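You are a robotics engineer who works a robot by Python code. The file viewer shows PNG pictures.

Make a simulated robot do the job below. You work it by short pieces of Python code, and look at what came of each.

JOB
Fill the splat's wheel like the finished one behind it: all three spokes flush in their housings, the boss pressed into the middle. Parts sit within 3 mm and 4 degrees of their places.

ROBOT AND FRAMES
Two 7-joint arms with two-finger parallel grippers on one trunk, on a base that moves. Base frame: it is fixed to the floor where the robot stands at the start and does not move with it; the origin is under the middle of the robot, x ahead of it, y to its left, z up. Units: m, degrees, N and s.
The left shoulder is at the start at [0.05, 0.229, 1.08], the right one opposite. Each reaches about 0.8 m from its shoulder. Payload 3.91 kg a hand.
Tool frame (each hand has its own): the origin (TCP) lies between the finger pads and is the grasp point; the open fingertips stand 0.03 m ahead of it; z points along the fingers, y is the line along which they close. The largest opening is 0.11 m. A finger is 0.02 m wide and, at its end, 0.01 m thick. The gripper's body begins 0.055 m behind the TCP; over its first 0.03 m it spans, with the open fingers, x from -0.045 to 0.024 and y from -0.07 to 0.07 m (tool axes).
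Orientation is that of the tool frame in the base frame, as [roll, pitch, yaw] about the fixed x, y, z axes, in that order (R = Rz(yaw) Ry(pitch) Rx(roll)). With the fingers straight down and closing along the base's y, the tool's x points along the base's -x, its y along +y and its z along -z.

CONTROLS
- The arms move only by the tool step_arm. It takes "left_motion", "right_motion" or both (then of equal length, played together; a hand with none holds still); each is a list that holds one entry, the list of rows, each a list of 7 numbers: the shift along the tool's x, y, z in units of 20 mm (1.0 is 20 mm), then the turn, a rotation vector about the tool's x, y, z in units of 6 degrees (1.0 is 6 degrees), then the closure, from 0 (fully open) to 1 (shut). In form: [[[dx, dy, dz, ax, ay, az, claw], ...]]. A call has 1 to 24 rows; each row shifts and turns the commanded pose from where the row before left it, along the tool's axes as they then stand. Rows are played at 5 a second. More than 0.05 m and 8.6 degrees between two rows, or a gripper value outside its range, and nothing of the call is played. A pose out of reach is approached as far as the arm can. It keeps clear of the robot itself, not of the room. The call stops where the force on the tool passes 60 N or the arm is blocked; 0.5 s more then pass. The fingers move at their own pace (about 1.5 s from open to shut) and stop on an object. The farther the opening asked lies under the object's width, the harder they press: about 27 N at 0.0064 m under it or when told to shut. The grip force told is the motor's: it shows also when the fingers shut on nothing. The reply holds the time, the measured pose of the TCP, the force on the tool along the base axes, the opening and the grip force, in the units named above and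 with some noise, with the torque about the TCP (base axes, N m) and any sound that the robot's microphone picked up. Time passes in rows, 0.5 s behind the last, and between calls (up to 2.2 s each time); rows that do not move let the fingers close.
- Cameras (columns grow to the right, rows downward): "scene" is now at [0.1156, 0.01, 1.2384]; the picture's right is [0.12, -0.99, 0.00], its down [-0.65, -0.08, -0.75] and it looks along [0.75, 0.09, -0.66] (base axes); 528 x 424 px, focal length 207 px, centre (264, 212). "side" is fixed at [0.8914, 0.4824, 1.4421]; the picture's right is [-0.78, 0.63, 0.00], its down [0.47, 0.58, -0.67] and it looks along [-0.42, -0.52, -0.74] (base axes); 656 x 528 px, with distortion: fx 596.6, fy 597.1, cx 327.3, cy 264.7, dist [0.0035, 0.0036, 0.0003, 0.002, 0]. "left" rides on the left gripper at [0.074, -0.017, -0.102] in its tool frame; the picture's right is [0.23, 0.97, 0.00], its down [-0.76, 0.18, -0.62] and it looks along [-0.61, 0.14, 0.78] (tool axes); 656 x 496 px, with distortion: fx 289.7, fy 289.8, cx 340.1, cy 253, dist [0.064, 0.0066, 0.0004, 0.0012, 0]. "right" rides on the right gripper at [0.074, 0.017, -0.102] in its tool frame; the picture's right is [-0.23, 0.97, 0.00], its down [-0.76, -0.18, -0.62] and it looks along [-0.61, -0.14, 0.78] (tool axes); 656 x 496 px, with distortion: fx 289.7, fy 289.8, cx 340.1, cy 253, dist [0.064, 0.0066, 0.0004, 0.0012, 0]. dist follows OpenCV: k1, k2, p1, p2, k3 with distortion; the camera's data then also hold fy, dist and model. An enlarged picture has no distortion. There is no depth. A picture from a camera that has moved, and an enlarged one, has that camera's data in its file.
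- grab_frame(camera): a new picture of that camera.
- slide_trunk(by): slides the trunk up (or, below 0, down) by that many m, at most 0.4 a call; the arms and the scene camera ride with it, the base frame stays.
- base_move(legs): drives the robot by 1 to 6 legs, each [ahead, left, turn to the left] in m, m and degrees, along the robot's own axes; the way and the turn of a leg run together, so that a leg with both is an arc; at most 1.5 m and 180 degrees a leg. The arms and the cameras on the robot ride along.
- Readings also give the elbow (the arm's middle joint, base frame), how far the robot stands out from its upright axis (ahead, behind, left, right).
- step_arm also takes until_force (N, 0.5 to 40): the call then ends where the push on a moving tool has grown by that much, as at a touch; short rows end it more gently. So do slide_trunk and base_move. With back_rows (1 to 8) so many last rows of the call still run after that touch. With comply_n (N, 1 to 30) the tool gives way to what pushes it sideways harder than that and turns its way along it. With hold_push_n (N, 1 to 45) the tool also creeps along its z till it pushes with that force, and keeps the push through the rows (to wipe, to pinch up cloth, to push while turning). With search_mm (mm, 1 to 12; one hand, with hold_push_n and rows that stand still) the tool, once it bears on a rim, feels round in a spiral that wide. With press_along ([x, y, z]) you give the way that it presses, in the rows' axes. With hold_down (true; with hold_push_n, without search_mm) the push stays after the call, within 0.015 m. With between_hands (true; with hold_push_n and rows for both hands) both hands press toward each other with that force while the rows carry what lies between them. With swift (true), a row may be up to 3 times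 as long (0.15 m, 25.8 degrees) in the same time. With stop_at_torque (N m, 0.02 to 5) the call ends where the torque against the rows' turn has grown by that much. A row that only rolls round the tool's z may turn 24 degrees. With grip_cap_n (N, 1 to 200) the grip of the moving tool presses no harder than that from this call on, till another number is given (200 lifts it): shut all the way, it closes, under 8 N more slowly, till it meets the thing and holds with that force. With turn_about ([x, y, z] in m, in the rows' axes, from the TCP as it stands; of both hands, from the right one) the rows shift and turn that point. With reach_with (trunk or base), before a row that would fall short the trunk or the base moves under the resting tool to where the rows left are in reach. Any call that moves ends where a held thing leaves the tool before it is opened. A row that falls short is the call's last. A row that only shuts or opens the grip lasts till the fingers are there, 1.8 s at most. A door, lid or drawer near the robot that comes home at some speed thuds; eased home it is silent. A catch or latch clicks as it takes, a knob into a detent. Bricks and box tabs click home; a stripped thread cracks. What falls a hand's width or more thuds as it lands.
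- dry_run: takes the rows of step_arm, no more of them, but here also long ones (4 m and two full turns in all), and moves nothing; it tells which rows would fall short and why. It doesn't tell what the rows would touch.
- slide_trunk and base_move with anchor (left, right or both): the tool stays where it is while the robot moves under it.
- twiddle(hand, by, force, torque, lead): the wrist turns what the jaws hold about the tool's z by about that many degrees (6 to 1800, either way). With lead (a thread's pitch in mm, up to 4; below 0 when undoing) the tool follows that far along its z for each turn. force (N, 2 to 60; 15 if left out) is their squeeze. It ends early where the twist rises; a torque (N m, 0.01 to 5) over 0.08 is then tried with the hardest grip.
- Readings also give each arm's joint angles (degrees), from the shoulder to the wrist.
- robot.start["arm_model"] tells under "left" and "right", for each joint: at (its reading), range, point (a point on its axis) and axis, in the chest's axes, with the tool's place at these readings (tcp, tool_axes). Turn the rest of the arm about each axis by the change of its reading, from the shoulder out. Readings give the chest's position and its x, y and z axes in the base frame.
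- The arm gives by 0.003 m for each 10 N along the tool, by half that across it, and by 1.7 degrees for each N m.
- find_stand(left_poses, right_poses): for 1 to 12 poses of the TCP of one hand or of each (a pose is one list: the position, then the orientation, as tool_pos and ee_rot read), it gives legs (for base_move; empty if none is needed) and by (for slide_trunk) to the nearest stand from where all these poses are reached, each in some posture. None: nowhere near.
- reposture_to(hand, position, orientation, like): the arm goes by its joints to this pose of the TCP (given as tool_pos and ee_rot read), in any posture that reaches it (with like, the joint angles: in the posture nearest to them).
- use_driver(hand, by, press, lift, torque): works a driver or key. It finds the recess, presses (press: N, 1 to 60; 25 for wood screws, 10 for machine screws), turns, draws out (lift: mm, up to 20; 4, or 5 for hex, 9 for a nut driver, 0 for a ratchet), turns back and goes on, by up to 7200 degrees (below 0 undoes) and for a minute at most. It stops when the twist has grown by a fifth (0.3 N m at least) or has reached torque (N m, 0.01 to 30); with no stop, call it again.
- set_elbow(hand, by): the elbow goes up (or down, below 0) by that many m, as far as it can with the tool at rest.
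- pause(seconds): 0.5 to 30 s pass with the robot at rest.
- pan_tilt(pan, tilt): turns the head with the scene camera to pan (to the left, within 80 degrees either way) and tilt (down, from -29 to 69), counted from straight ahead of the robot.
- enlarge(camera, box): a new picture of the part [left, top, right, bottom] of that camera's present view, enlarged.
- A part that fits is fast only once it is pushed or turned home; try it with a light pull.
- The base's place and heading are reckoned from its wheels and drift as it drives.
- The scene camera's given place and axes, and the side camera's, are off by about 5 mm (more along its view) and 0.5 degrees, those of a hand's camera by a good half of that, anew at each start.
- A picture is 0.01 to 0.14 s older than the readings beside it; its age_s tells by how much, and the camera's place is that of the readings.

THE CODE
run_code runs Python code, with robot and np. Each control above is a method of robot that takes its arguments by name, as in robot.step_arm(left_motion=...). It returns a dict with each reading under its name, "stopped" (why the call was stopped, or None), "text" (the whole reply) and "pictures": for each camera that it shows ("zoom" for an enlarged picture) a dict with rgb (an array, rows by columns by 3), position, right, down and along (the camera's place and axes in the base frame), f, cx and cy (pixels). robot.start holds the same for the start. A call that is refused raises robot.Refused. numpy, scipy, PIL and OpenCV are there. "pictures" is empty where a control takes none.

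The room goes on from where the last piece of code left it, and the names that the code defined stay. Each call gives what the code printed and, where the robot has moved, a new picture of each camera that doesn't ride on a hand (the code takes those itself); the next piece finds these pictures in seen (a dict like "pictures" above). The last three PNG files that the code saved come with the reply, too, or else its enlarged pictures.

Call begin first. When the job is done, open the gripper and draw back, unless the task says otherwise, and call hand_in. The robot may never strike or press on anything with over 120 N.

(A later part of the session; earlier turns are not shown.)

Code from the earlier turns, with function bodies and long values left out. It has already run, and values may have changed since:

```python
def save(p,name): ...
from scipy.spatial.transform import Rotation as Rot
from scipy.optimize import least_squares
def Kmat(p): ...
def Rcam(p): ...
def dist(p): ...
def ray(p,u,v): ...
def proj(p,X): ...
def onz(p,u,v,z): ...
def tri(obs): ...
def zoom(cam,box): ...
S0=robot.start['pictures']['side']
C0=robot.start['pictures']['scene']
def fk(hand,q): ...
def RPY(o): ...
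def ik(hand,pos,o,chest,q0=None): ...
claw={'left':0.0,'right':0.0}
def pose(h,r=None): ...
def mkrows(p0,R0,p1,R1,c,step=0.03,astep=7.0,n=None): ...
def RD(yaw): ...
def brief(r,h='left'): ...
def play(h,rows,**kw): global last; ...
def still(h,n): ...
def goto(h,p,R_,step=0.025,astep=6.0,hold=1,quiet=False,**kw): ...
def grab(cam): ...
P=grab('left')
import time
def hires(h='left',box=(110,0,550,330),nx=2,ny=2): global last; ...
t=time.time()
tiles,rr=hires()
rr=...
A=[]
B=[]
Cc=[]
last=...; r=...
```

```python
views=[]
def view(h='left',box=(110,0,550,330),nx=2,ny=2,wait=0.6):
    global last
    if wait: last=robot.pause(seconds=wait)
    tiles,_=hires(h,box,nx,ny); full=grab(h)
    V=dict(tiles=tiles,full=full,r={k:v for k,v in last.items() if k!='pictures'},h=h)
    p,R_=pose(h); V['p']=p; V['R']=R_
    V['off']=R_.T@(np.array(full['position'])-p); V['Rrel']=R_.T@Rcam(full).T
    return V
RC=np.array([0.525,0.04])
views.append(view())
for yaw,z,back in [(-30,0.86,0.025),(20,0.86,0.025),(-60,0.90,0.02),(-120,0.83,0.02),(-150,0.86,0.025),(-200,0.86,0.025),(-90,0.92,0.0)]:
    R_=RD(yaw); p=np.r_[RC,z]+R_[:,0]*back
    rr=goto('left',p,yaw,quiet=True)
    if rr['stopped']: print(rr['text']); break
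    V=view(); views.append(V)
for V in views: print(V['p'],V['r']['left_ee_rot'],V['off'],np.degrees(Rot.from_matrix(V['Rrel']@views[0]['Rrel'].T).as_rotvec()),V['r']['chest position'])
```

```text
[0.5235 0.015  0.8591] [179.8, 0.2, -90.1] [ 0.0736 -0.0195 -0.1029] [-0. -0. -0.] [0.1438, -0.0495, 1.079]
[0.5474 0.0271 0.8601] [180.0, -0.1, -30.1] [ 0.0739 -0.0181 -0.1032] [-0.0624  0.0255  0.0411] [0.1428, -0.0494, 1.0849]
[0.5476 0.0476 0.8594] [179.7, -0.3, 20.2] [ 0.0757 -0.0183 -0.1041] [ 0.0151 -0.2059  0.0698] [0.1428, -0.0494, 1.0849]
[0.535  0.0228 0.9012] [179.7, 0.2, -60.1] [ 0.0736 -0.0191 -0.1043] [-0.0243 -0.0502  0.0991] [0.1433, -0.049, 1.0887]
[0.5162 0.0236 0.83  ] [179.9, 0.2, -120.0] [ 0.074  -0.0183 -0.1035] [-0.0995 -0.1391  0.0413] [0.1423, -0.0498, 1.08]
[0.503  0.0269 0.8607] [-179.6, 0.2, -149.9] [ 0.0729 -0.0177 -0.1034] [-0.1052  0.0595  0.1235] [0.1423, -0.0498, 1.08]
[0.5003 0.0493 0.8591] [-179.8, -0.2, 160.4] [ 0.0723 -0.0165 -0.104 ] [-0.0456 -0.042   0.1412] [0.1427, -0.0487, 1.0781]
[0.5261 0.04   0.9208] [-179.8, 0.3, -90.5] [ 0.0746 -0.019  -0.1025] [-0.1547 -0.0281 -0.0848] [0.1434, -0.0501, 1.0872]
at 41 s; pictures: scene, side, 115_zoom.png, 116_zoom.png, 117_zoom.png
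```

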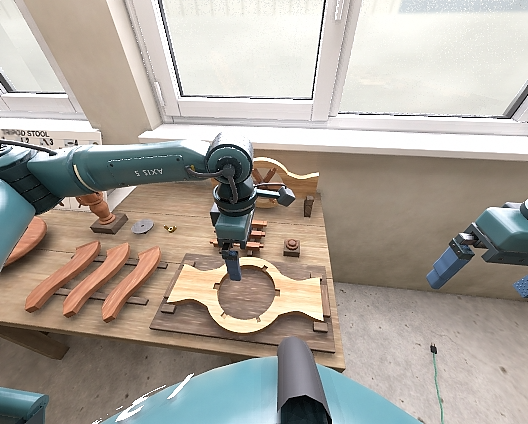

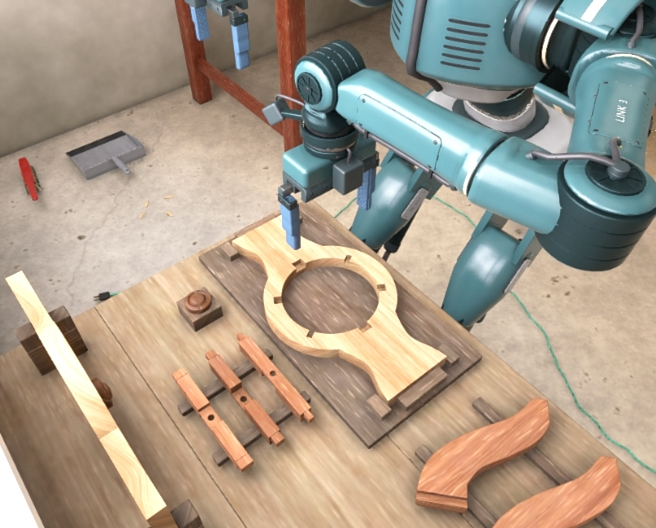

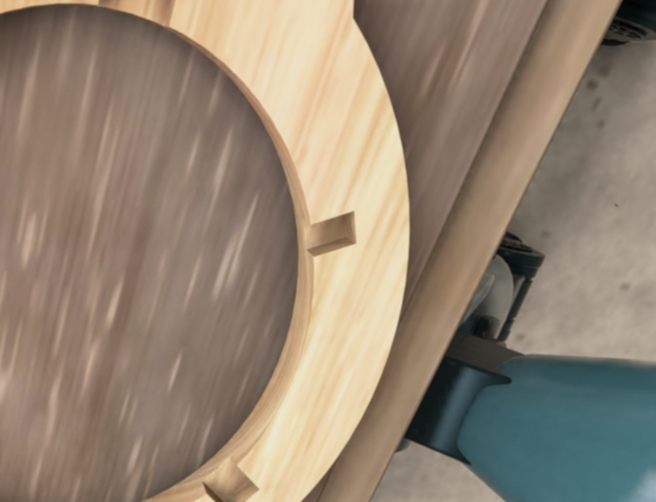

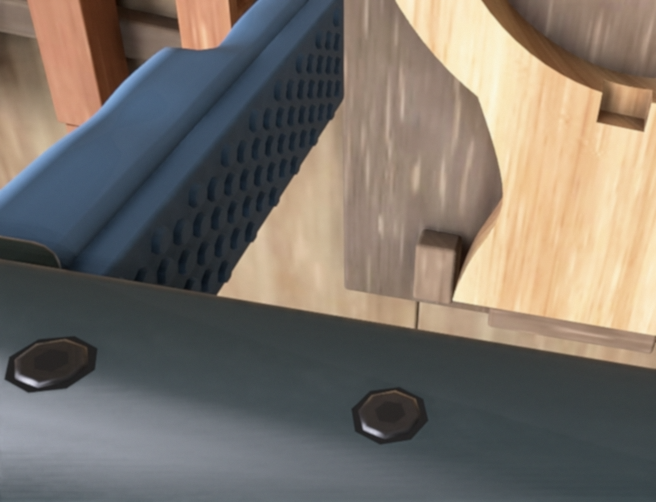

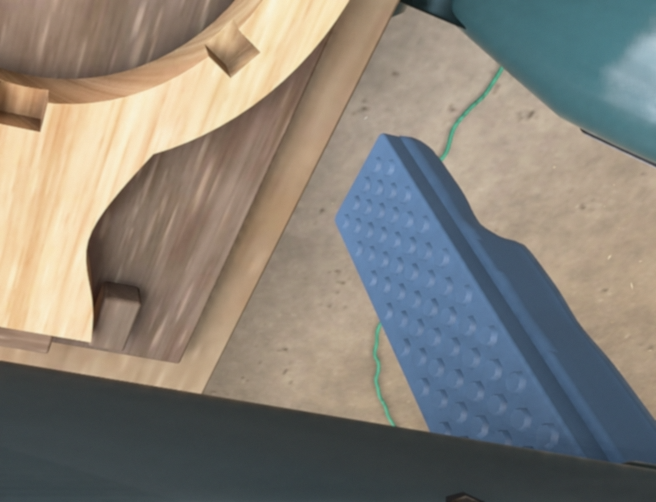

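```python
def corr(p,c):
    # c: (dt in camera axes [m], rotvec in camera axes)
    if c is None: return p
    q=dict(p); Rc=Rcam(p)
    U,_,Vt=np.linalg.svd(Rc); Rc=U@Vt
    q['position']=np.array(p['position'])+Rc.T@c[:3]
    Rn=Rot.from_rotvec(c[3:6]).as_matrix().T@Rc
    q['right'],q['down'],q['along']=Rn; return q
def sample(tiles,X,c=None,shape=None):
    out=np.zeros((len(X),3),np.float32); best=np.full(len(X),-1.0)
    for T in tiles:
        q=corr(T,c); Xc=(X-q['position'])@Rcam(q).T
        u=q['f']*Xc[:,0]/Xc[:,2]+q['cx']; v=q.get('fy',q['f'])*Xc[:,1]/Xc[:,2]+q['cy']
        H,W=T['rgb'].shape[:2]
        m=np.minimum(np.minimum(u,W-1-u),np.minimum(v,H-1-v))
        from scipy.ndimage import map_coordinates
        k=(m>best)&(m>=0)
        for ch in range(3): out[k,ch]=map_coordinates(T['rgb'][...,ch].astype(np.float32),[v[k],u[k]],order=1)
        best[k]=m[k]
    return out
def ortho(tiles,cx,cy,z,hx,hy,res,c=None):
    # picture up = +x, picture right = -y
    xs=cx+hx-np.arange(int(round(2*hx/res))+1)*res; ys=cy+hy-np.arange(int(round(2*hy/res))+1)*res
    XX,YY=np.meshgrid(xs,ys,indexing='ij')
    X=np.c_[XX.ravel(),YY.ravel(),np.full(XX.size,z)]
    return sample(tiles,X,c).reshape(len(xs),len(ys),3).astype(np.uint8)
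O=[ortho(V['tiles'],0.525,0.04,0.74,0.1,0.1,0.0005) for V in views]
save(np.vstack([np.hstack(O[:4]),np.hstack(O[4:])]),'a.png')
save(np.mean(O,0).astype(np.uint8),'b.png')
```

```text
at 41 s; pictures: a.png, b.png
```

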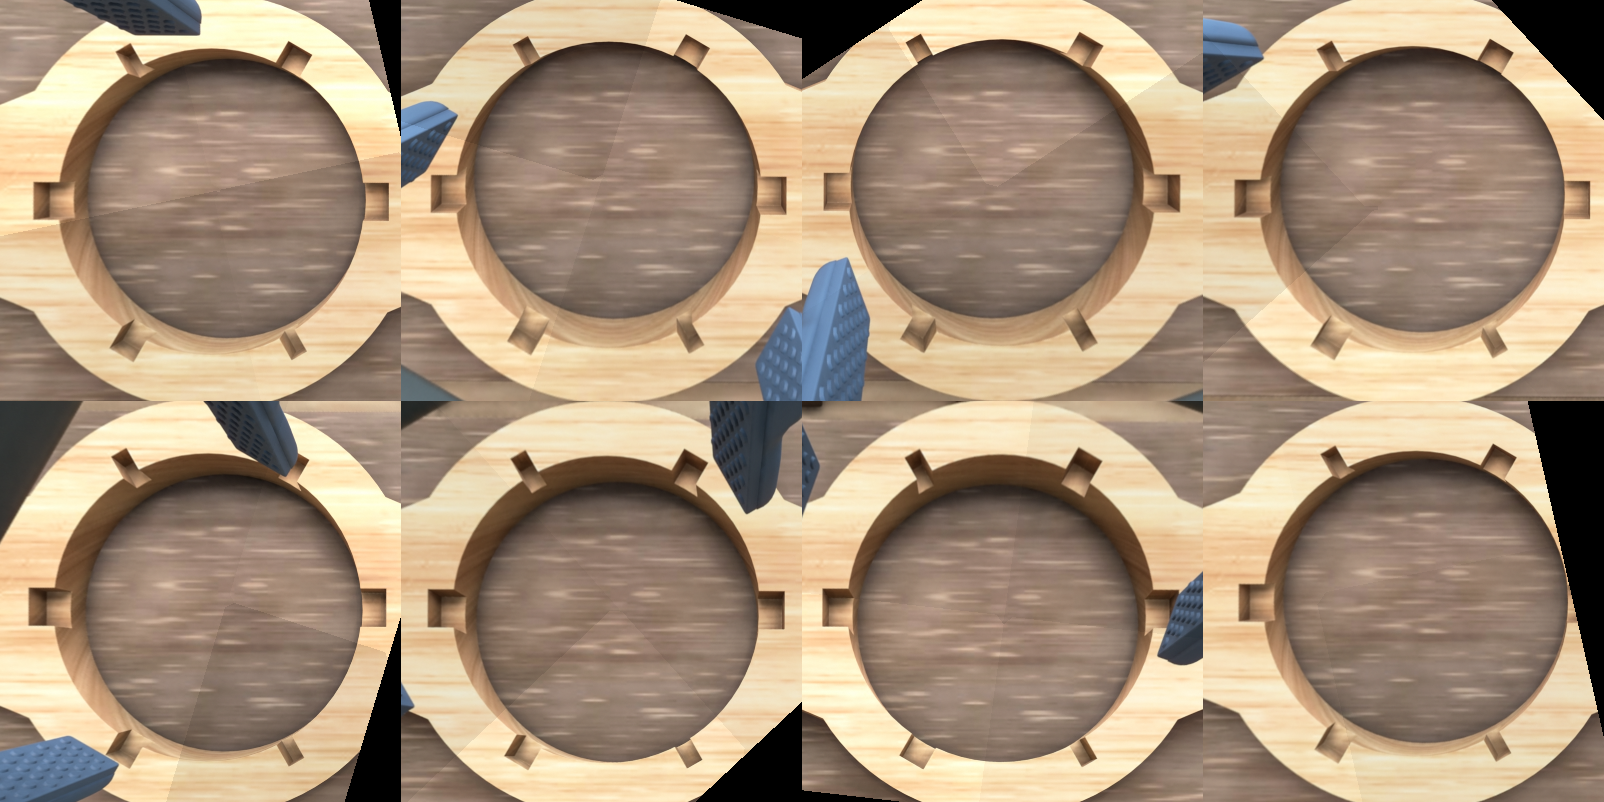

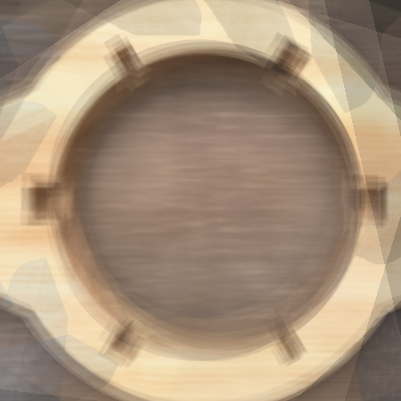

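```python
def px2w(u,v,cx=0.525,cy=0.04,h=0.1,res=0.0005): return np.array([cx+h-v*res,cy+h-u*res])
init_c=[px2w(*a) for a in [(211.5,201.5),(208,193.5),(199.5,192),(209.5,199.5),(207.5,206),(205.5,208),(199.5,207),(213,202)]]
def ring_edges(g):
    cx,cy,z,yaw,Re,w1,w2,w3,Rin,Rout=g; E=[]
    for k,(a,w) in enumerate([(90,w1),(-90,w1),(-30,w2),(150,w2),(30,w3),(-150,w3)]):
        a=np.radians(a)+yaw; e=np.array([np.cos(a),np.sin(a),0]); n=np.array([-e[1],e[0],0]); c=np.array([cx,cy,z])
        E.append((c+e*Re,e,n,w*0.3))           # point, outward normal(to bright), tangent, half length
        for s in (1,-1): E.append((c+e*(Re-0.0055)+n*s*w/2,n*s,e,0.0035))
    for a in [0,15,-15,45,-45,60,-60,180,165,-165,135,-135,120,-120]:
        a=np.radians(a)+yaw; e=np.array([np.cos(a),np.sin(a),0]); n=np.array([-e[1],e[0],0])
        E.append((c+e*Rin,e,n,0.002))
    for a in [0,15,-15,45,-45,30,-30,180,165,-165,135,-135,150,-150]:
        a=np.radians(a)+yaw; e=np.array([np.cos(a),np.sin(a),0]); n=np.array([-e[1],e[0],0])
        E.append((c+e*Rout,-e,n,0.002))
    return E
from scipy.ndimage import gaussian_filter1d
def find_edge(tiles,c,P,n,t,hl,rng=0.002,sign=1,chan=None,thr=12,res=0.00005):
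    s=np.arange(-rng-0.0008,rng+0.0008,res); l=np.linspace(-hl,hl,15)
    X=(P[None,None]+s[:,None,None]*n+l[None,:,None]*t).reshape(-1,3)
    I=sample(tiles,X,c).reshape(len(s),len(l),3)
    if (I.sum(2)==0).any() or (I[...,2]>I[...,0]+5).any(): return None
    pr=I.mean(1)@(np.array([1,1,1])/3 if chan is None else chan)
    gr=gaussian_filter1d(pr,0.00018/res,order=1)*(0.0005/res)
    gr=np.abs(gr) if sign==0 else gr*sign
    m=np.abs(s)<=rng; gr=np.where(m,gr,0); i=np.argmax(gr)
    if gr[i]<thr or abs(s[i])>rng-2*res: return None
    return P+s[i]*n,gr[i]
def camray(V,c,X):
    q=corr(V['tiles'][0],c); d=Rcam(q)@(X-q['position']); return d/d[2]
def collect(g,c,rng,centers=None,vs=None):
    obs=[]
    for i,V in enumerate(vs or views):
        gg=g.copy()
        if centers is not None: gg[:2]=centers[i]
        for k,(P,n,t,hl) in enumerate(ring_edges(gg)):
            f=find_edge(V['tiles'],c,P,n,t,hl,rng)
            if f is not None: obs.append((i,k,camray(V,c,f[0]),f[1]))
    return obs
def resid(g,c,obs,dv=None,vs=None):
    E=ring_edges(g); qs=[corr(V['tiles'][0],c) for V in (vs or views)]; out=[]
    for i,k,d,w in obs:
        q=qs[i]; D=Rcam(q).T@d; o=q['position']
        if dv is not None: o=o+dv[i,:3]; D=Rot.from_rotvec(dv[i,3:]).apply(D)
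        X=o+D*(g[2]-o[2])/D[2]; out.append((X-E[k][0])@E[k][1]*1000)
    return np.array(out)
g=np.array([0.525,0.04,0.74,np.radians(-0.4),0.089,0.0185,0.0135,0.009,0.076,0.103]); c=np.zeros(6)
obs=collect(g,c,0.002,init_c)
for it in range(3):
    s=least_squares(lambda x:np.r_[resid(x[:10],x[10:],obs),x[10:13]/0.003*0.15,x[13:]/0.005*0.15],np.r_[g,c],loss='soft_l1',f_scale=0.15,x_scale=0.001)
    g,c=s.x[:10],s.x[10:]; rs=resid(g,c,obs)
    print(len(obs),g*1000,np.degrees(g[3]),c[:3]*1000,np.degrees(c[3:]),np.median(np.abs(rs)))
    obs=collect(g,c,0.0012)
rs=resid(g,c,obs)
for i in range(len(views)): print(i,np.median(np.abs(rs[[o[0]==i for o in obs]])))
O=[ortho(V['tiles'],0.525,0.04,g[2],0.11,0.11,0.00025,c) for V in views]
save(np.median(O,0).astype(np.uint8),'b.png')
```

```text
333 [524.8779  39.0515 739.1344   6.7337  86.7552  18.4684  13.4714   8.4828  74.7488 101.7437] 0.38581219560291063 [-2.1607  0.6987  8.8868] [ 0.0035  0.2926 -0.5571] 0.19463966865956336
323 [524.9148  39.0513 732.9647   8.6857  86.587   18.4499  13.4527   8.4757  74.6195 101.5575] 0.4976559726986773 [-2.4811 -3.3678 14.1393] [-0.0228  0.3886 -0.6271] 0.16311901288002498
324 [524.9213  39.0467 732.5676   8.9314  86.5961  18.443   13.4512   8.4643  74.6192 101.5684] 0.5117318055420008 [-2.4875 -3.5984 14.4303] [-0.0192  0.3936 -0.6375] 0.15763484210829995
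0 0.250000000000102
1 0.09999999999999191
2 0.29999999999995886
3 0.649999999999991
4 0.2500000000000371
5 0.12499999999999752
6 0.14999999999989028
7 0.09999999999984807
at 41 s; pictures: b.png
```

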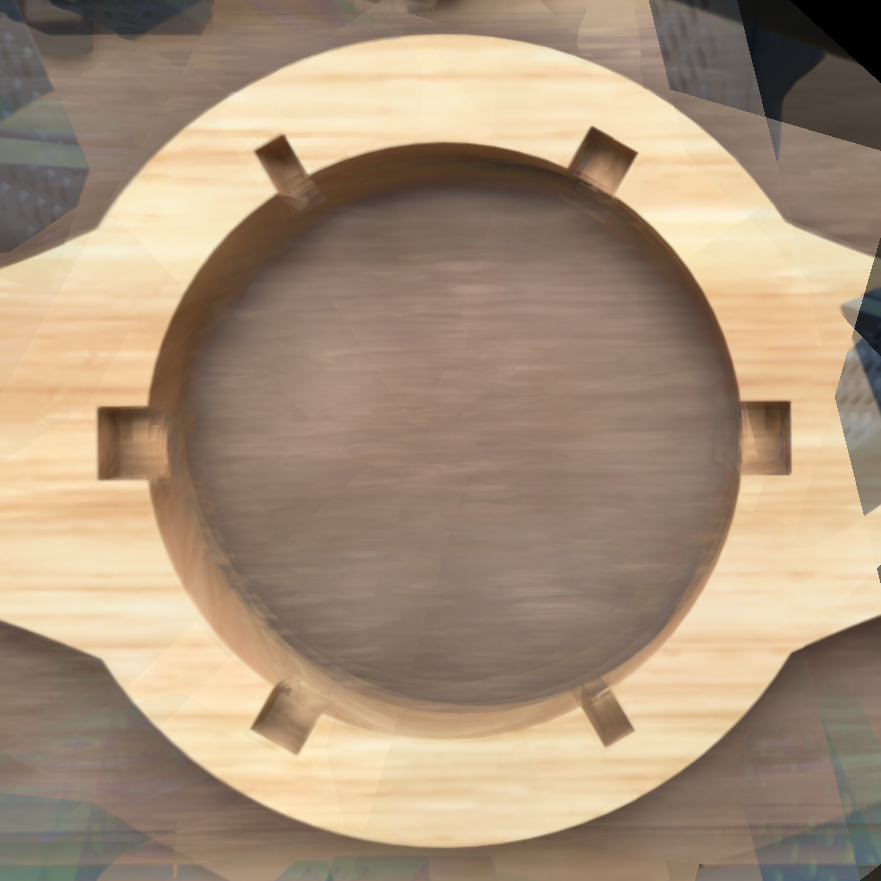

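```python
def Rtilt(yaw,ay=0,ax=0): return RD(yaw)@Rot.from_rotvec(np.radians([ax,ay,0])).as_matrix()
def lookpose(R_,target,d,up=0.0):
    # put the target at distance d along a ray in the upper middle of the hand picture
    Rr=views[0]['Rrel']; v=Rr@np.array([0,-0.40+up,1.]); v/=np.linalg.norm(v)
    cam=np.array(target)-R_@v*d
    return cam-R_@np.array([0.074,-0.0183,-0.1035])
for yaw,ay,ax,d in [(-90,25,0,0.25),(-90,-20,0,0.26),(-90,10,22,0.25),(-90,10,-22,0.25),(-140,25,0,0.25),(-40,25,0,0.25)]:
    R_=Rtilt(yaw,ay,ax); p=lookpose(R_,[0.525,0.039,0.74],d)
    tips=[p+R_@np.array([0,s*0.07,0.03]) for s in (1,-1)]
    p0,R0=pose('left'); dr=robot.dry_run(left_motion=[mkrows(p0,R0,p,R_,0,n=12)])['text']
    print(p,min(t[2] for t in tips),dr)
    if 'every row' in dr and min(t[2] for t in tips)>0.79:
        rr=goto('left',p,R_,quiet=True)
        if rr['stopped']: print(rr['text']); break
        views.append(view())
print(len(views))
save(np.hstack([V['full']['rgb'] for V in views[8:11]]),'a.png')
```

```text
[0.5228 0.1002 0.8615] 0.8343270731275436 every row is in reach
[ 0.5234 -0.0096  0.8772] 0.8490393539285196 every row is in reach
[0.4724 0.066  0.8626] 0.8090954612941869 every row is in reach
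[0.5735 0.0661 0.8642] 0.8107378205583383 every row is in reach
[0.5704 0.08   0.8615] 0.8343270731275436 every row is in reach
[0.4767 0.0766 0.8615] 0.8343270731275436 every row is in reach
14
at 58 s; pictures: scene, side, a.png
```

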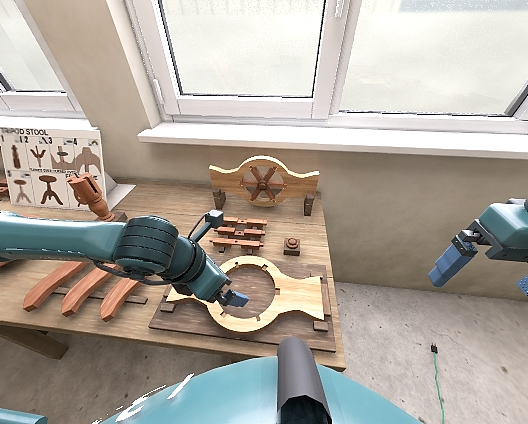

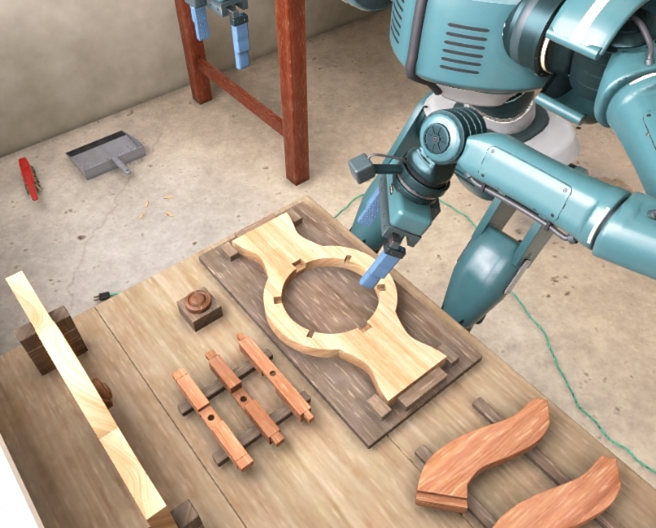

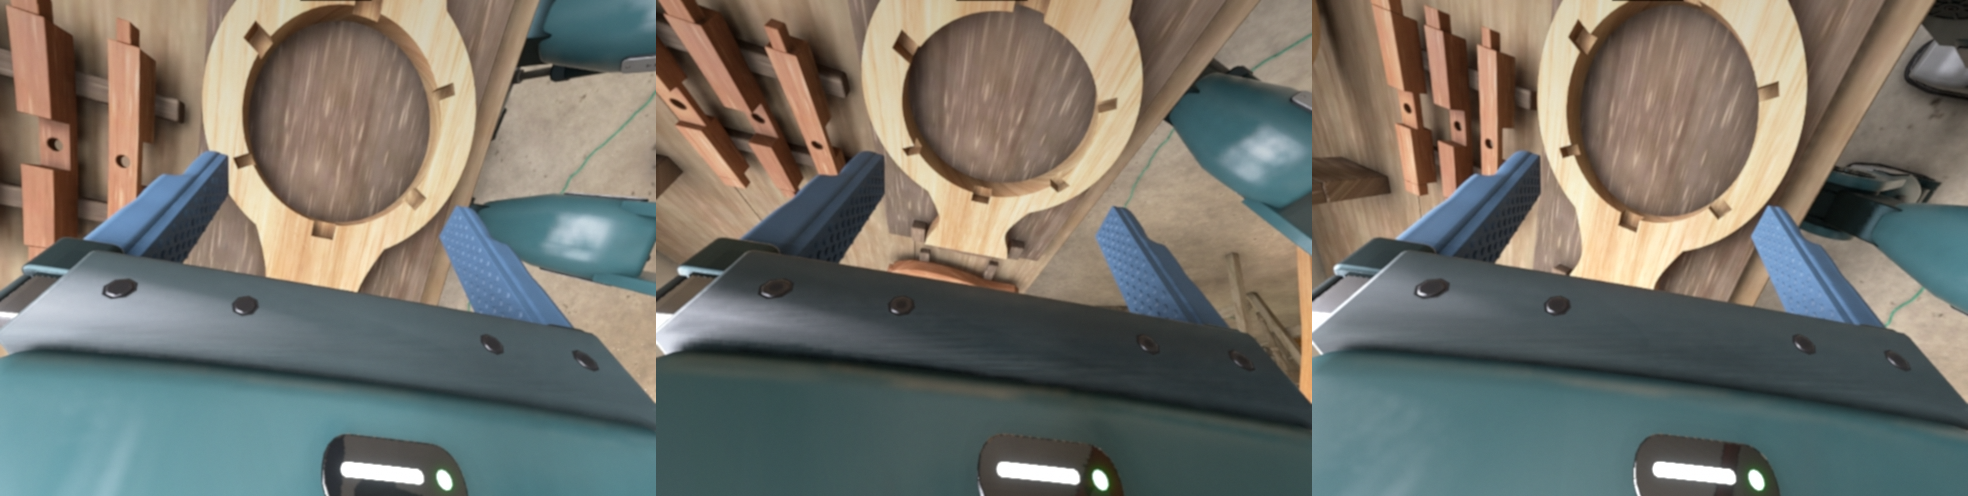

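```python
goto('left',[0.53,0.06,0.88],-90)
def BA(g,c,obs,dv0=None,sp=0.0005,sr=0.0015,so=0.12):
    N=len(views); dv0=np.zeros((N,6)) if dv0 is None else dv0
    I=np.array([o[0] for o in obs]);Kk=np.array([o[1] for o in obs]);Dd=np.array([o[2] for o in obs])
    def f(x,full=True):
        g=x[:10];c=x[10:16];dv=x[16:].reshape(N,6);E=ring_edges(g)
        EP=np.array([e[0] for e in E]);EN=np.array([e[1] for e in E])
        qs=[corr(V['tiles'][0],c) for V in views]
        Rm=np.array([Rot.from_rotvec(dv[i,3:]).as_matrix()@Rcam(qs[i]).T for i in range(N)]); Om=np.array([q['position'] for q in qs])+dv[:,:3]
        D=np.einsum('nij,nj->ni',Rm[I],Dd); X=Om[I]+D*((g[2]-Om[I,2])/D[:,2])[:,None]
        r=((X-EP[Kk])*EN[Kk]).sum(1)*1000
        if not full: return r
        r=r/so; r=np.sign(r)*np.sqrt(2*np.log1p(r*r/2)+1e-12)
        return np.r_[r,c[:3]/0.004,c[3:]/0.006,(dv[:,:3]/sp).ravel(),(dv[:,3:]/sr).ravel()]
    s=least_squares(f,np.r_[g,c,dv0.ravel()],x_scale=0.001,max_nfev=40)
    cov=np.linalg.inv(s.jac.T@s.jac)
    return s.x[:10],s.x[10:16],s.x[16:].reshape(N,6),f(s.x,False),np.sqrt(np.diag(cov))[:16]
# move along the unobservable direction back to z=0.740
up=Rcam(views[0]['tiles'][0])@np.array([0,0,1.]); c1=c.copy(); c1[:3]+=up*(0.7425-g[2]); g1=g.copy(); g1[2]=0.7425
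print(c1[:3]*1000)
obs=collect(g1,c1,0.003)
g,c,dv,rs,sd=BA(g1,c1,obs,so=0.4)
for it in range(2):
    obs=collect(g,c,0.0015)
    g,c,dv,rs,sd=BA(g,c,obs,dv)
    print(len(obs),g*1000,np.degrees(g[3]),c[:3]*1000,np.degrees(c[3:]),np.median(np.abs(rs)))
print(sd*1000)
print(np.c_[dv[:,:3]*1000,np.degrees(dv[:,3:])])
```

```text
t 60.5 left [0.5287 0.0601 0.8823] [-180.0, -0.2, -90.0] F [-0.6, 0.0, 0.1] T [-0.02, 0.01, 0.0] w 0.1099 g 0.2 stop: None
    ["left joints allow a turn about the tool's z of: [160.0, -180.0]", 'stops so far: 1']
[-2.4726  2.6143  6.6801]
567 [524.5589  38.9174 742.8166  -4.1199  87.1401  18.5411  13.5622   8.5274  75.0841 102.2027] -0.2360528738749194 [-0.9731  3.5492  4.9205] [ 0.0443 -0.1735 -0.0869] 0.02636961057910216
567 [524.574   38.9152 742.7805  -4.2307  87.1046  18.5399  13.552    8.5167  75.0545 102.1639] -0.24240208894492293 [-0.9797  3.4881  5.0346] [ 0.043  -0.1768 -0.0805] 0.02551013463116687
[0.1945 0.196  0.6022 1.7521 0.487  0.1108 0.0829 0.0585 0.4195 0.571  0.2405 0.6262 1.4747 0.5211 1.1096 1.4717]
[[-0.6938 -0.045   0.3444  0.0144  0.0186 -0.0285]
 [ 0.0205 -0.2544  0.1197 -0.0138  0.0412  0.0259]
 [-0.3949 -0.867  -0.2095 -0.0049 -0.0019  0.0361]
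 [-0.0069 -0.496  -0.6419 -0.0592 -0.0616  0.0311]
 [-0.0441 -0.2542 -0.0964 -0.0348  0.0559 -0.067 ]
 [-0.1158  0.1088 -0.4062 -0.0164  0.0172  0.0791]
 [-0.1328  0.1083 -0.3602  0.0317  0.0451 -0.0384]
 [-0.1855  0.0842 -0.0976  0.0288  0.0355  0.0008]
 [ 0.4368  0.7672  0.4887  0.0983  0.0019 -0.0202]
 [ 0.4739 -0.3476  0.2787  0.0673  0.048  -0.0604]
 [ 0.5182  0.2756  0.1914  0.0247 -0.0917  0.0837]
 [ 0.1757  0.8912  0.4624  0.0383  0.0176 -0.0051]
 [-0.7056 -0.469   0.1057 -0.0397  0.0686  0.018 ]
 [ 0.6565  0.4995 -0.1781  0.0432 -0.076  -0.0031]]
at 61 s; pictures: scene, side
```

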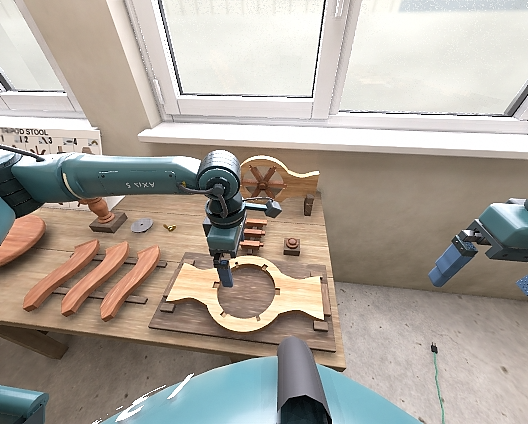

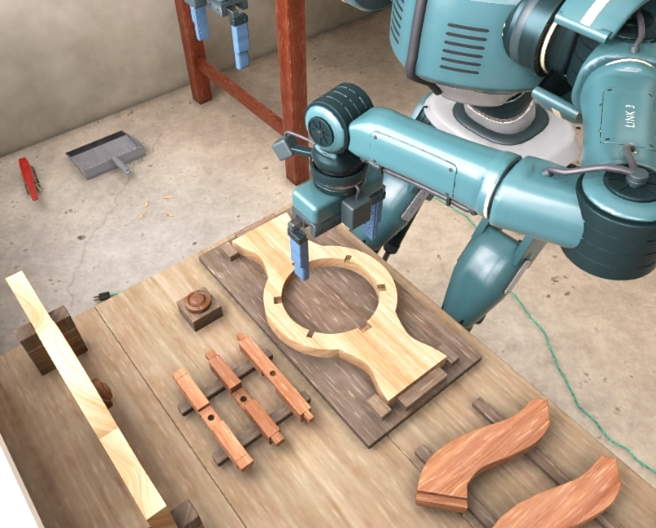

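```python
G=g.copy(); CC=c.copy()
print('model foot',onz(S0,42,376,0.71),onz(S0,88,350,0.71),onz(C0,240,189,0.71),'boss on model',tri([(S0,102,392),(C0,279,167)]))
print('top',tri([(S0,22,272),(C0,330,153)]))
goto('left',[0.70,0.075,0.86],-90)
sv=[view()]
save(sv[0]['full'],'a.png')
save(ortho(sv[0]['tiles'],0.72,0.095,0.742,0.09,0.11,0.00025,CC),'b.png')
```

```text
model foot [ 0.9217 -0.1232  0.71  ] [ 0.8525 -0.1237  0.71  ] [0.8566 0.2031 0.71  ] boss on model (array([0.8703, 0.0358, 0.8223]), [0.2, 0.2])
top (array([ 0.8781, -0.1504,  0.8844]), [6.1, 6.1])
t 62.6 left [0.7011 0.0761 0.8583] [-179.8, 0.3, -89.8] F [0.2, -0.3, 0.5] T [0.04, 0.05, 0.04] w 0.1099 g 0.1 stop: None
    ["left joints allow a turn about the tool's z of: [130.0, -210.0]", 'stops so far: 1']
at 63 s; pictures: scene, side, a.png, b.png
```

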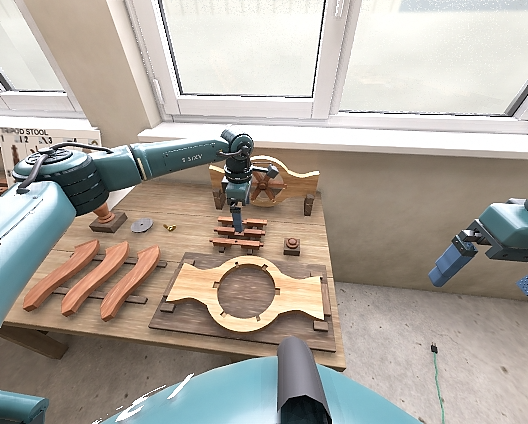

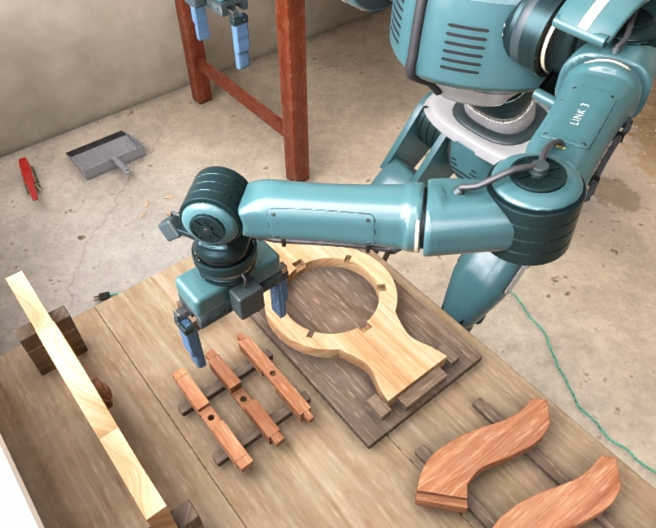

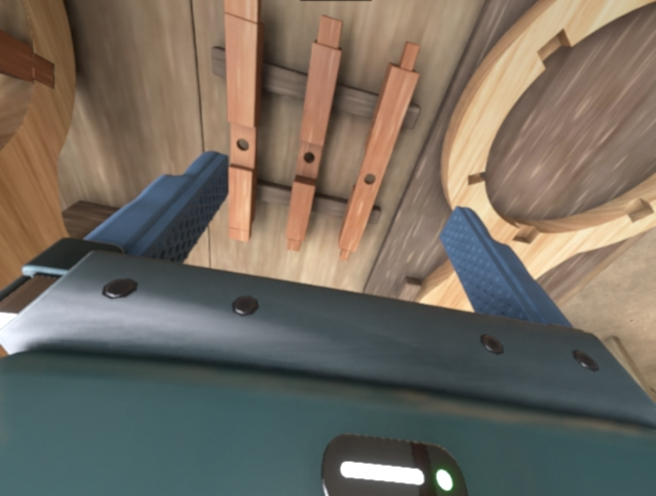

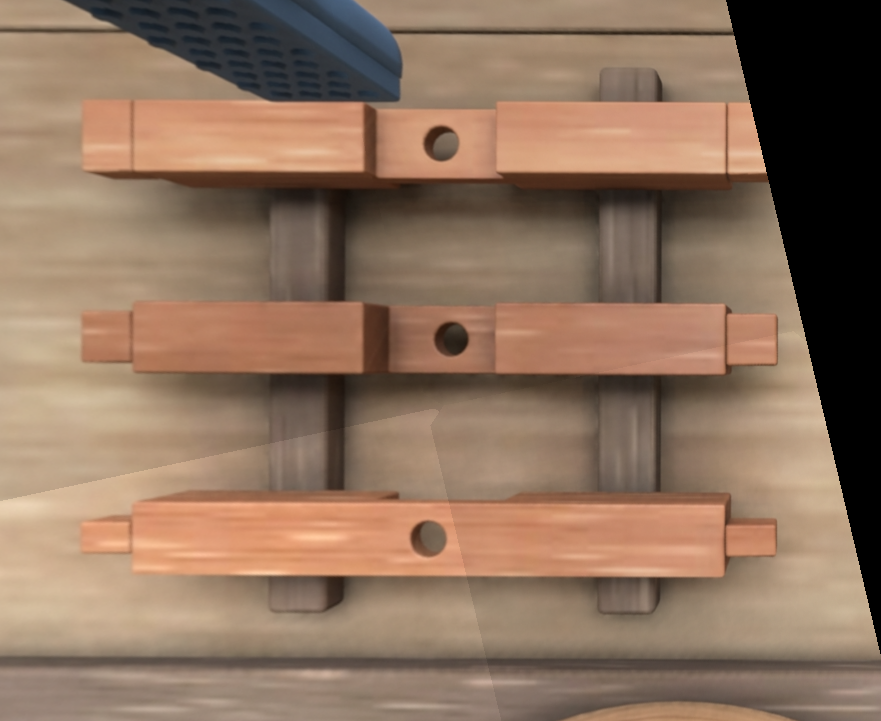

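```python
goto('left',[0.71,0.05,0.85],-90); sv.append(view())
goto('left',[0.66,0.095,0.85],-150); sv.append(view())
goto('left',[0.66,0.095,0.85],-180); sv.append(view())
save(sv[-1]['full'],'a.png')
goto('left',[0.55,0.22,0.95],-120)
z1=zoom('scene',[203,205,275,263]); save(z1,'b.png')
z2=zoom('scene',[228,155,298,211]); save(z2,'c.png')
```

```text
t 64.0 left [0.7109 0.0488 0.8491] [179.4, -0.2, -89.7] F [0.1, -0.8, 0.4] T [0.01, 0.01, 0.0] w 0.1099 g 0.1 stop: None
    ["left joints allow a turn about the tool's z of: [130.0, -210.0]", 'stops so far: 1']
t 67.3 left [0.6599 0.0952 0.8501] [179.9, 0.4, -150.3] F [0.0, -0.1, -0.7] T [-0.01, 0.0, -0.01] w 0.1099 g 0.0 stop: None
    ["left joints allow a turn about the tool's z of: [70.0, -270.0]", 'stops so far: 1']
t 69.3 left [0.66   0.0948 0.8499] [179.9, -0.2, 179.9] F [0.6, -0.7, -0.2] T [0.01, -0.01, -0.03] w 0.1099 g 0.1 stop: None
    ["left joints allow a turn about the tool's z of: [40.0, -300.0]", 'stops so far: 1']
t 72.3 left [0.5518 0.2202 0.9517] [-179.7, -0.2, -119.8] F [0.0, -0.2, 0.4] T [-0.01, 0.01, 0.03] w 0.1099 g 0.0 stop: None
    ["left joints allow a turn about the tool's z of: [100.0, -240.0]", 'stops so far: 1']
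at 72 s; pictures: scene, side, a.png, b.png, c.png
```

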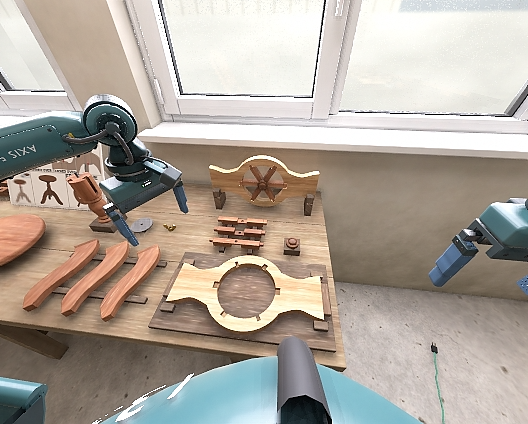

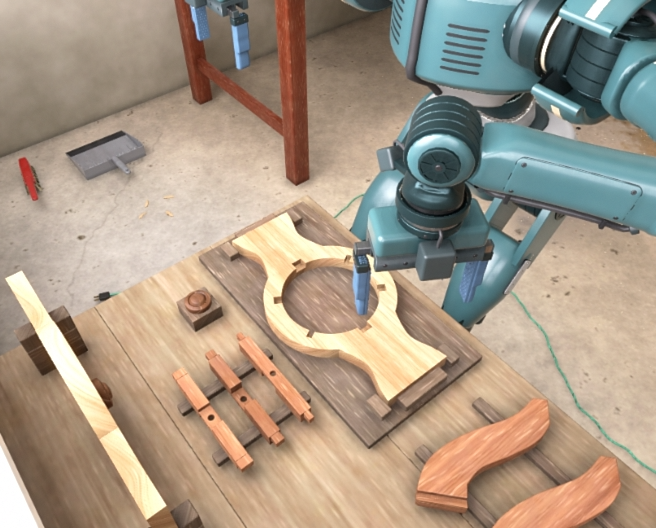

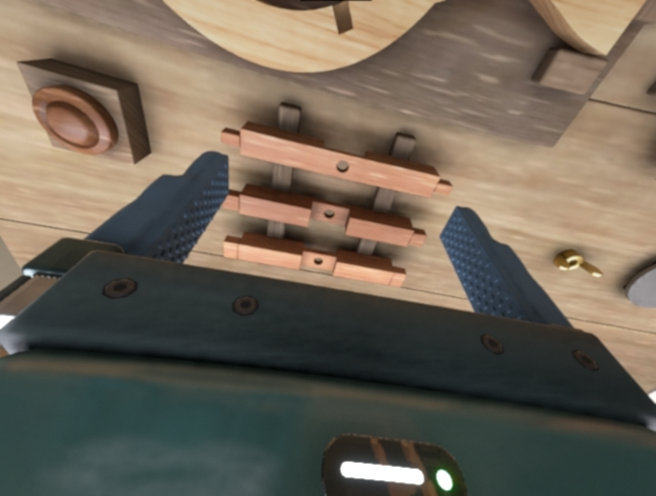

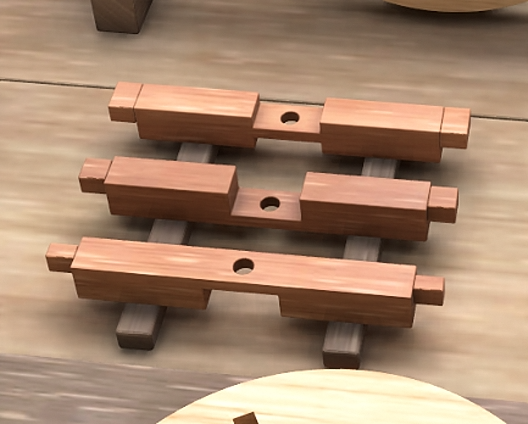

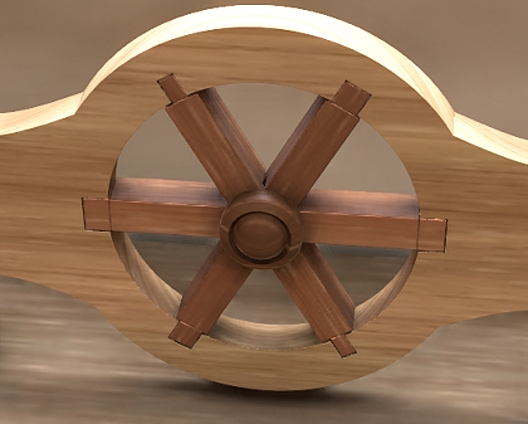

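```python
def spoke_edges(dims,notch=True):
    # in the spoke's frame: x along, y across, top face z=0; (point, outward normal, tangent, half length, tag)
    Lb,Lt,W,wt,Ln=dims; E=[]; ex=np.array([1.,0,0]); ey=np.array([0,1.,0])
    for s in (1,-1):
        E.append((ex*s*Lt,ex*s,ey,wt*0.3,'end'))
        if notch: E.append((ex*s*Ln,-ex*s,ey,W*0.3,'notch'))
        for t in (1,-1):
            E.append((ex*s*(Lb+Lt)/2+ey*t*wt/2,ey*t,ex,0.004,'ten'))
            if W-wt>0.003: E.append((ex*s*Lb+ey*t*(W+wt)/4,ex*s,ey,(W-wt)/8,'sh'))
            for a in ([0.022,0.033,0.044,0.055,0.066] if notch else [0.008,0.022,0.033,0.044,0.055,0.066]):
                E.append((ex*s*a+ey*t*W/2,ey*t,ex,0.004,'side'))
    return E
def find_edge2(tiles,c,P,n,t,hl,rng=0.002,thr=6,res=0.00005,sig=0.00015):
    s=np.arange(-rng-0.0008,rng+0.0008,res); l=np.linspace(-hl,hl,15)
    X=(P[None,None]+s[:,None,None]*n+l[None,:,None]*t).reshape(-1,3)
    I=sample(tiles,X,c).reshape(len(s),len(l),3)
    if (I.sum(2)==0).any() or (I[...,2]>I[...,0]+5).any(): return None
    gr=np.linalg.norm(gaussian_filter1d(I.mean(1),sig/res,order=1,axis=0),axis=1)*(0.0005/res)/1.7
    gr=np.where(np.abs(s)<=rng,gr,0); i=np.argmax(gr)
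    if gr[i]<thr or abs(s[i])>rng-2*res: return None
    return P+s[i]*n,gr[i]
def Rz(a): return Rot.from_euler('z',a).as_matrix()
def fit_flat(V,x0,dims,notch,z,c,rngs=(0.002,0.001,0.0006),free=True):
    x=np.r_[x0,dims]
    for rng in rngs:
        R_=Rz(x[2]); T=np.r_[x[:2],z]; E=spoke_edges(x[3:],notch); ob=[]
        for k,(P,n,t,hl,tag) in enumerate(E):
            f=find_edge2(V['tiles'],c,R_@P+T,R_@n,R_@t,hl,rng)
            if f: ob.append((k,f[0]))
        def F(y):
            dd=y[3:].copy(); E=spoke_edges(dd,notch) ; R_=Rz(y[2]);T=np.r_[y[:2],z]
            return np.r_[[((R_.T@(X-T))-E[k][0])@E[k][1]*1000 for k,X in ob],(y[3:]-dims)*(30 if free else 1e5)]
        s=least_squares(F,x,loss='cauchy',f_scale=0.1,x_scale=0.001); x=s.x
    return x,len(ob),np.median(np.abs(s.fun[:len(ob)]))
for name,x0,wt,nt in [('med',0.7255,0.013,True),('wide',0.7757,0.018,True),('nar',0.6755,0.008,False)]:
    for V in sv:
        x,n,m=fit_flat(V,[x0,0.0979,np.pi/2],np.array([0.074,0.0865,0.018,wt,0.0165]),nt,0.7425,CC)
        print(name,x[:2]*1000,round(np.degrees(x[2]),2),x[3:]*1000,n,round(m,3))
save(np.hstack([ortho(V['tiles'],0.725,0.098,0.7425,0.07,0.10,0.0004,CC) for V in sv[1:]]),'a.png')
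```

```text
Traceback (most recent call last):
  File "code20", line 38, in <module>
    x,n,m=fit_flat(V,[x0,0.0979,np.pi/2],np.array([0.074,0.0865,0.018,wt,0.0165]),nt,0.7425,CC)
          ~~~~~~~~^^^^^^^^^^^^^^^^^^^^^^^^^^^^^^^^^^^^^^^^^^^^^^^^^^^^^^^^^^^^^^^^^^^^^^^^^^^^^
  File "code20", line 34, in fit_flat
    s=least_squares(F,x,loss='cauchy',f_scale=0.1,x_scale=0.001); x=s.x
  File "code20", line 33, in F
    return np.r_[[((R_.T@(X-T))-E[k][0])@E[k][1]*1000 for k,X in ob],(y[3:]-dims)*(30 if free else 1e5)]
                                ~^^^
IndexError: list index out of range
at 72 s; pictures: none, as the robot has not moved
```

```python
def spoke_edges(dims,notch=True):
    Lb,Lt,W,wt,Ln=dims; E=[]; ex=np.array([1.,0,0]); ey=np.array([0,1.,0])
    for s in (1,-1):
        E.append((ex*s*Lt,ex*s,ey,wt*0.3,'end'))
        if notch: E.append((ex*s*Ln,-ex*s,ey,W*0.3,'notch'))
        for t in (1,-1):
            E.append((ex*s*(Lb+Lt)/2+ey*t*wt/2,ey*t,ex,0.004,'ten'))
            E.append((ex*s*Lb+ey*t*(W+wt)/4,ex*s,ey,(W-wt)/8,'sh' if W-wt>0.003 else 'skip'))
            for a in ([0.022,0.033,0.044,0.055,0.066] if notch else [0.008,0.022,0.033,0.044,0.055,0.066]):
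                E.append((ex*s*a+ey*t*W/2,ey*t,ex,0.004,'side'))
    return E
def fit_flat(V,x0,dims,notch,z,c,rngs=(0.002,0.001,0.0006),free=True):
    x=np.r_[x0,dims]
    for rng in rngs:
        R_=Rz(x[2]); T=np.r_[x[:2],z]; E=spoke_edges(x[3:],notch); ob=[]
        for k,(P,n,t,hl,tag) in enumerate(E):
            if tag=='skip': continue
            f=find_edge2(V['tiles'],c,R_@P+T,R_@n,R_@t,hl,rng)
            if f: ob.append((k,f[0]))
        def F(y):
            E=spoke_edges(y[3:],notch) ; R_=Rz(y[2]);T=np.r_[y[:2],z]
            return np.r_[[((R_.T@(X-T))-E[k][0])@E[k][1]*1000 for k,X in ob],(y[3:]-dims)*(30 if free else 1e5)]
        s=least_squares(F,x,loss='cauchy',f_scale=0.1,x_scale=0.001); x=s.x
    return x,len(ob),np.median(np.abs(s.fun[:len(ob)]))
for name,x0,wt,nt in [('med',0.7255,0.013,True),('wide',0.7757,0.018,True),('nar',0.6755,0.008,False)]:
    for V in sv:
        x,n,m=fit_flat(V,[x0,0.0979,np.pi/2],np.array([0.074,0.0865,0.018,wt,0.0165]),nt,0.7425,CC)
        print(name,x[:2]*1000,round(np.degrees(x[2]),2),x[3:]*1000,n,round(m,3))
save(np.vstack([ortho(V['tiles'],0.725,0.098,0.7425,0.07,0.10,0.00025,CC) for V in sv[1:3]]),'a.png')
```

```text
med [725.6042  97.6132] 89.77 [73.9902 86.7902 17.602  12.4256 16.5496] 32 0.06
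med [724.0029  96.963 ] 89.72 [73.6889 86.3913 17.5724 12.7419 16.6039] 32 0.052
med [724.5206  98.3149] 89.73 [74.0059 86.3928 17.6198 12.61   16.6445] 29 0.032
med [724.1428  97.9885] 89.79 [73.7286 86.2167 17.5846 12.6134 16.5997] 30 0.009
wide [775.8125  97.2997] 89.76 [74.     86.6487 17.6765 17.8023 16.5997] 22 0.005
wide [773.955   96.6347] 89.78 [74.     86.3322 17.633  17.6175 16.5247] 28 0.008
wide [775.3477  97.9771] 89.7 [74.     86.6731 18.8707 18.9241 16.6246] 18 0.012
wide [774.3008  97.817 ] 89.82 [74.     86.3252 17.679  17.6226 16.5497] 28 0.001
nar [675.3366  97.9172] 89.71 [73.9825 86.6735 18.1122  6.9176 16.5   ] 33 0.04
nar [673.8714  97.0727] 89.75 [73.6141 88.9792 18.0653  6.8784 16.5   ] 32 0.026
nar [674.0846  98.6866] 89.75 [74.04   86.9485 17.9394  7.8335 16.5   ] 34 0.008
nar [673.8502  98.2971] 89.81 [73.7971 86.6742 17.8251  7.3722 16.5   ] 34 0.008
at 72 s; pictures: a.png
```

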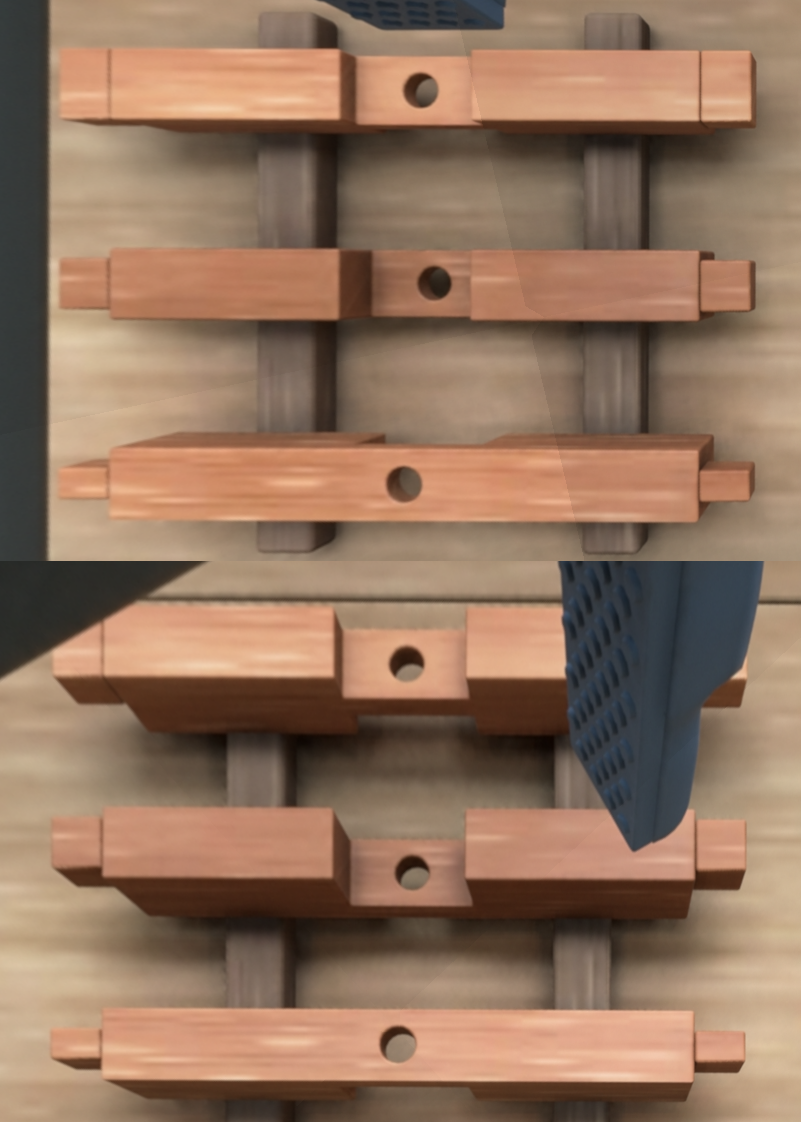

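```python
YAW0=np.degrees(G[3])
SP={'med':np.array([0.7245,0.0977]),'wide':np.array([0.7745,0.0975]),'nar':np.array([0.6743,0.098])}
claw['left']=1-0.038/0.11
Rg=RD(-90+YAW0)
pg=np.r_[SP['med'],0]+Rg[:,0]*0.04
goto('left',[pg[0],pg[1],0.86],Rg)
goto('left',[pg[0],pg[1],0.79],Rg,step=0.015,hold=3)
V=view(box=(220,0,460,300),nx=1,ny=2)
save(V['full'],'a.png')
save(zoom('scene',[215,190,295,254]),'b.png')
save(zoom('side',[150,290,310,430]),'c.png')
```

```text
t 75.2 left [0.7217 0.0578 0.8576] [179.7, 0.2, -90.6] F [0.9, 0.1, -0.3] T [-0.02, 0.0, 0.0] w 0.0373 g 0.1 stop: None
    ["left joints allow a turn about the tool's z of: [120.0, -220.0]", 'stops so far: 1']
t 76.8 left [0.7247 0.0564 0.7893] [-179.9, -0.2, -90.3] F [-0.2, 0.3, -1.1] T [0.02, 0.05, -0.01] w 0.0373 g 0.1 stop: None
    ["left joints allow a turn about the tool's z of: [120.0, -220.0]", 'stops so far: 1']
at 77 s; pictures: scene, side, a.png, b.png, c.png
```

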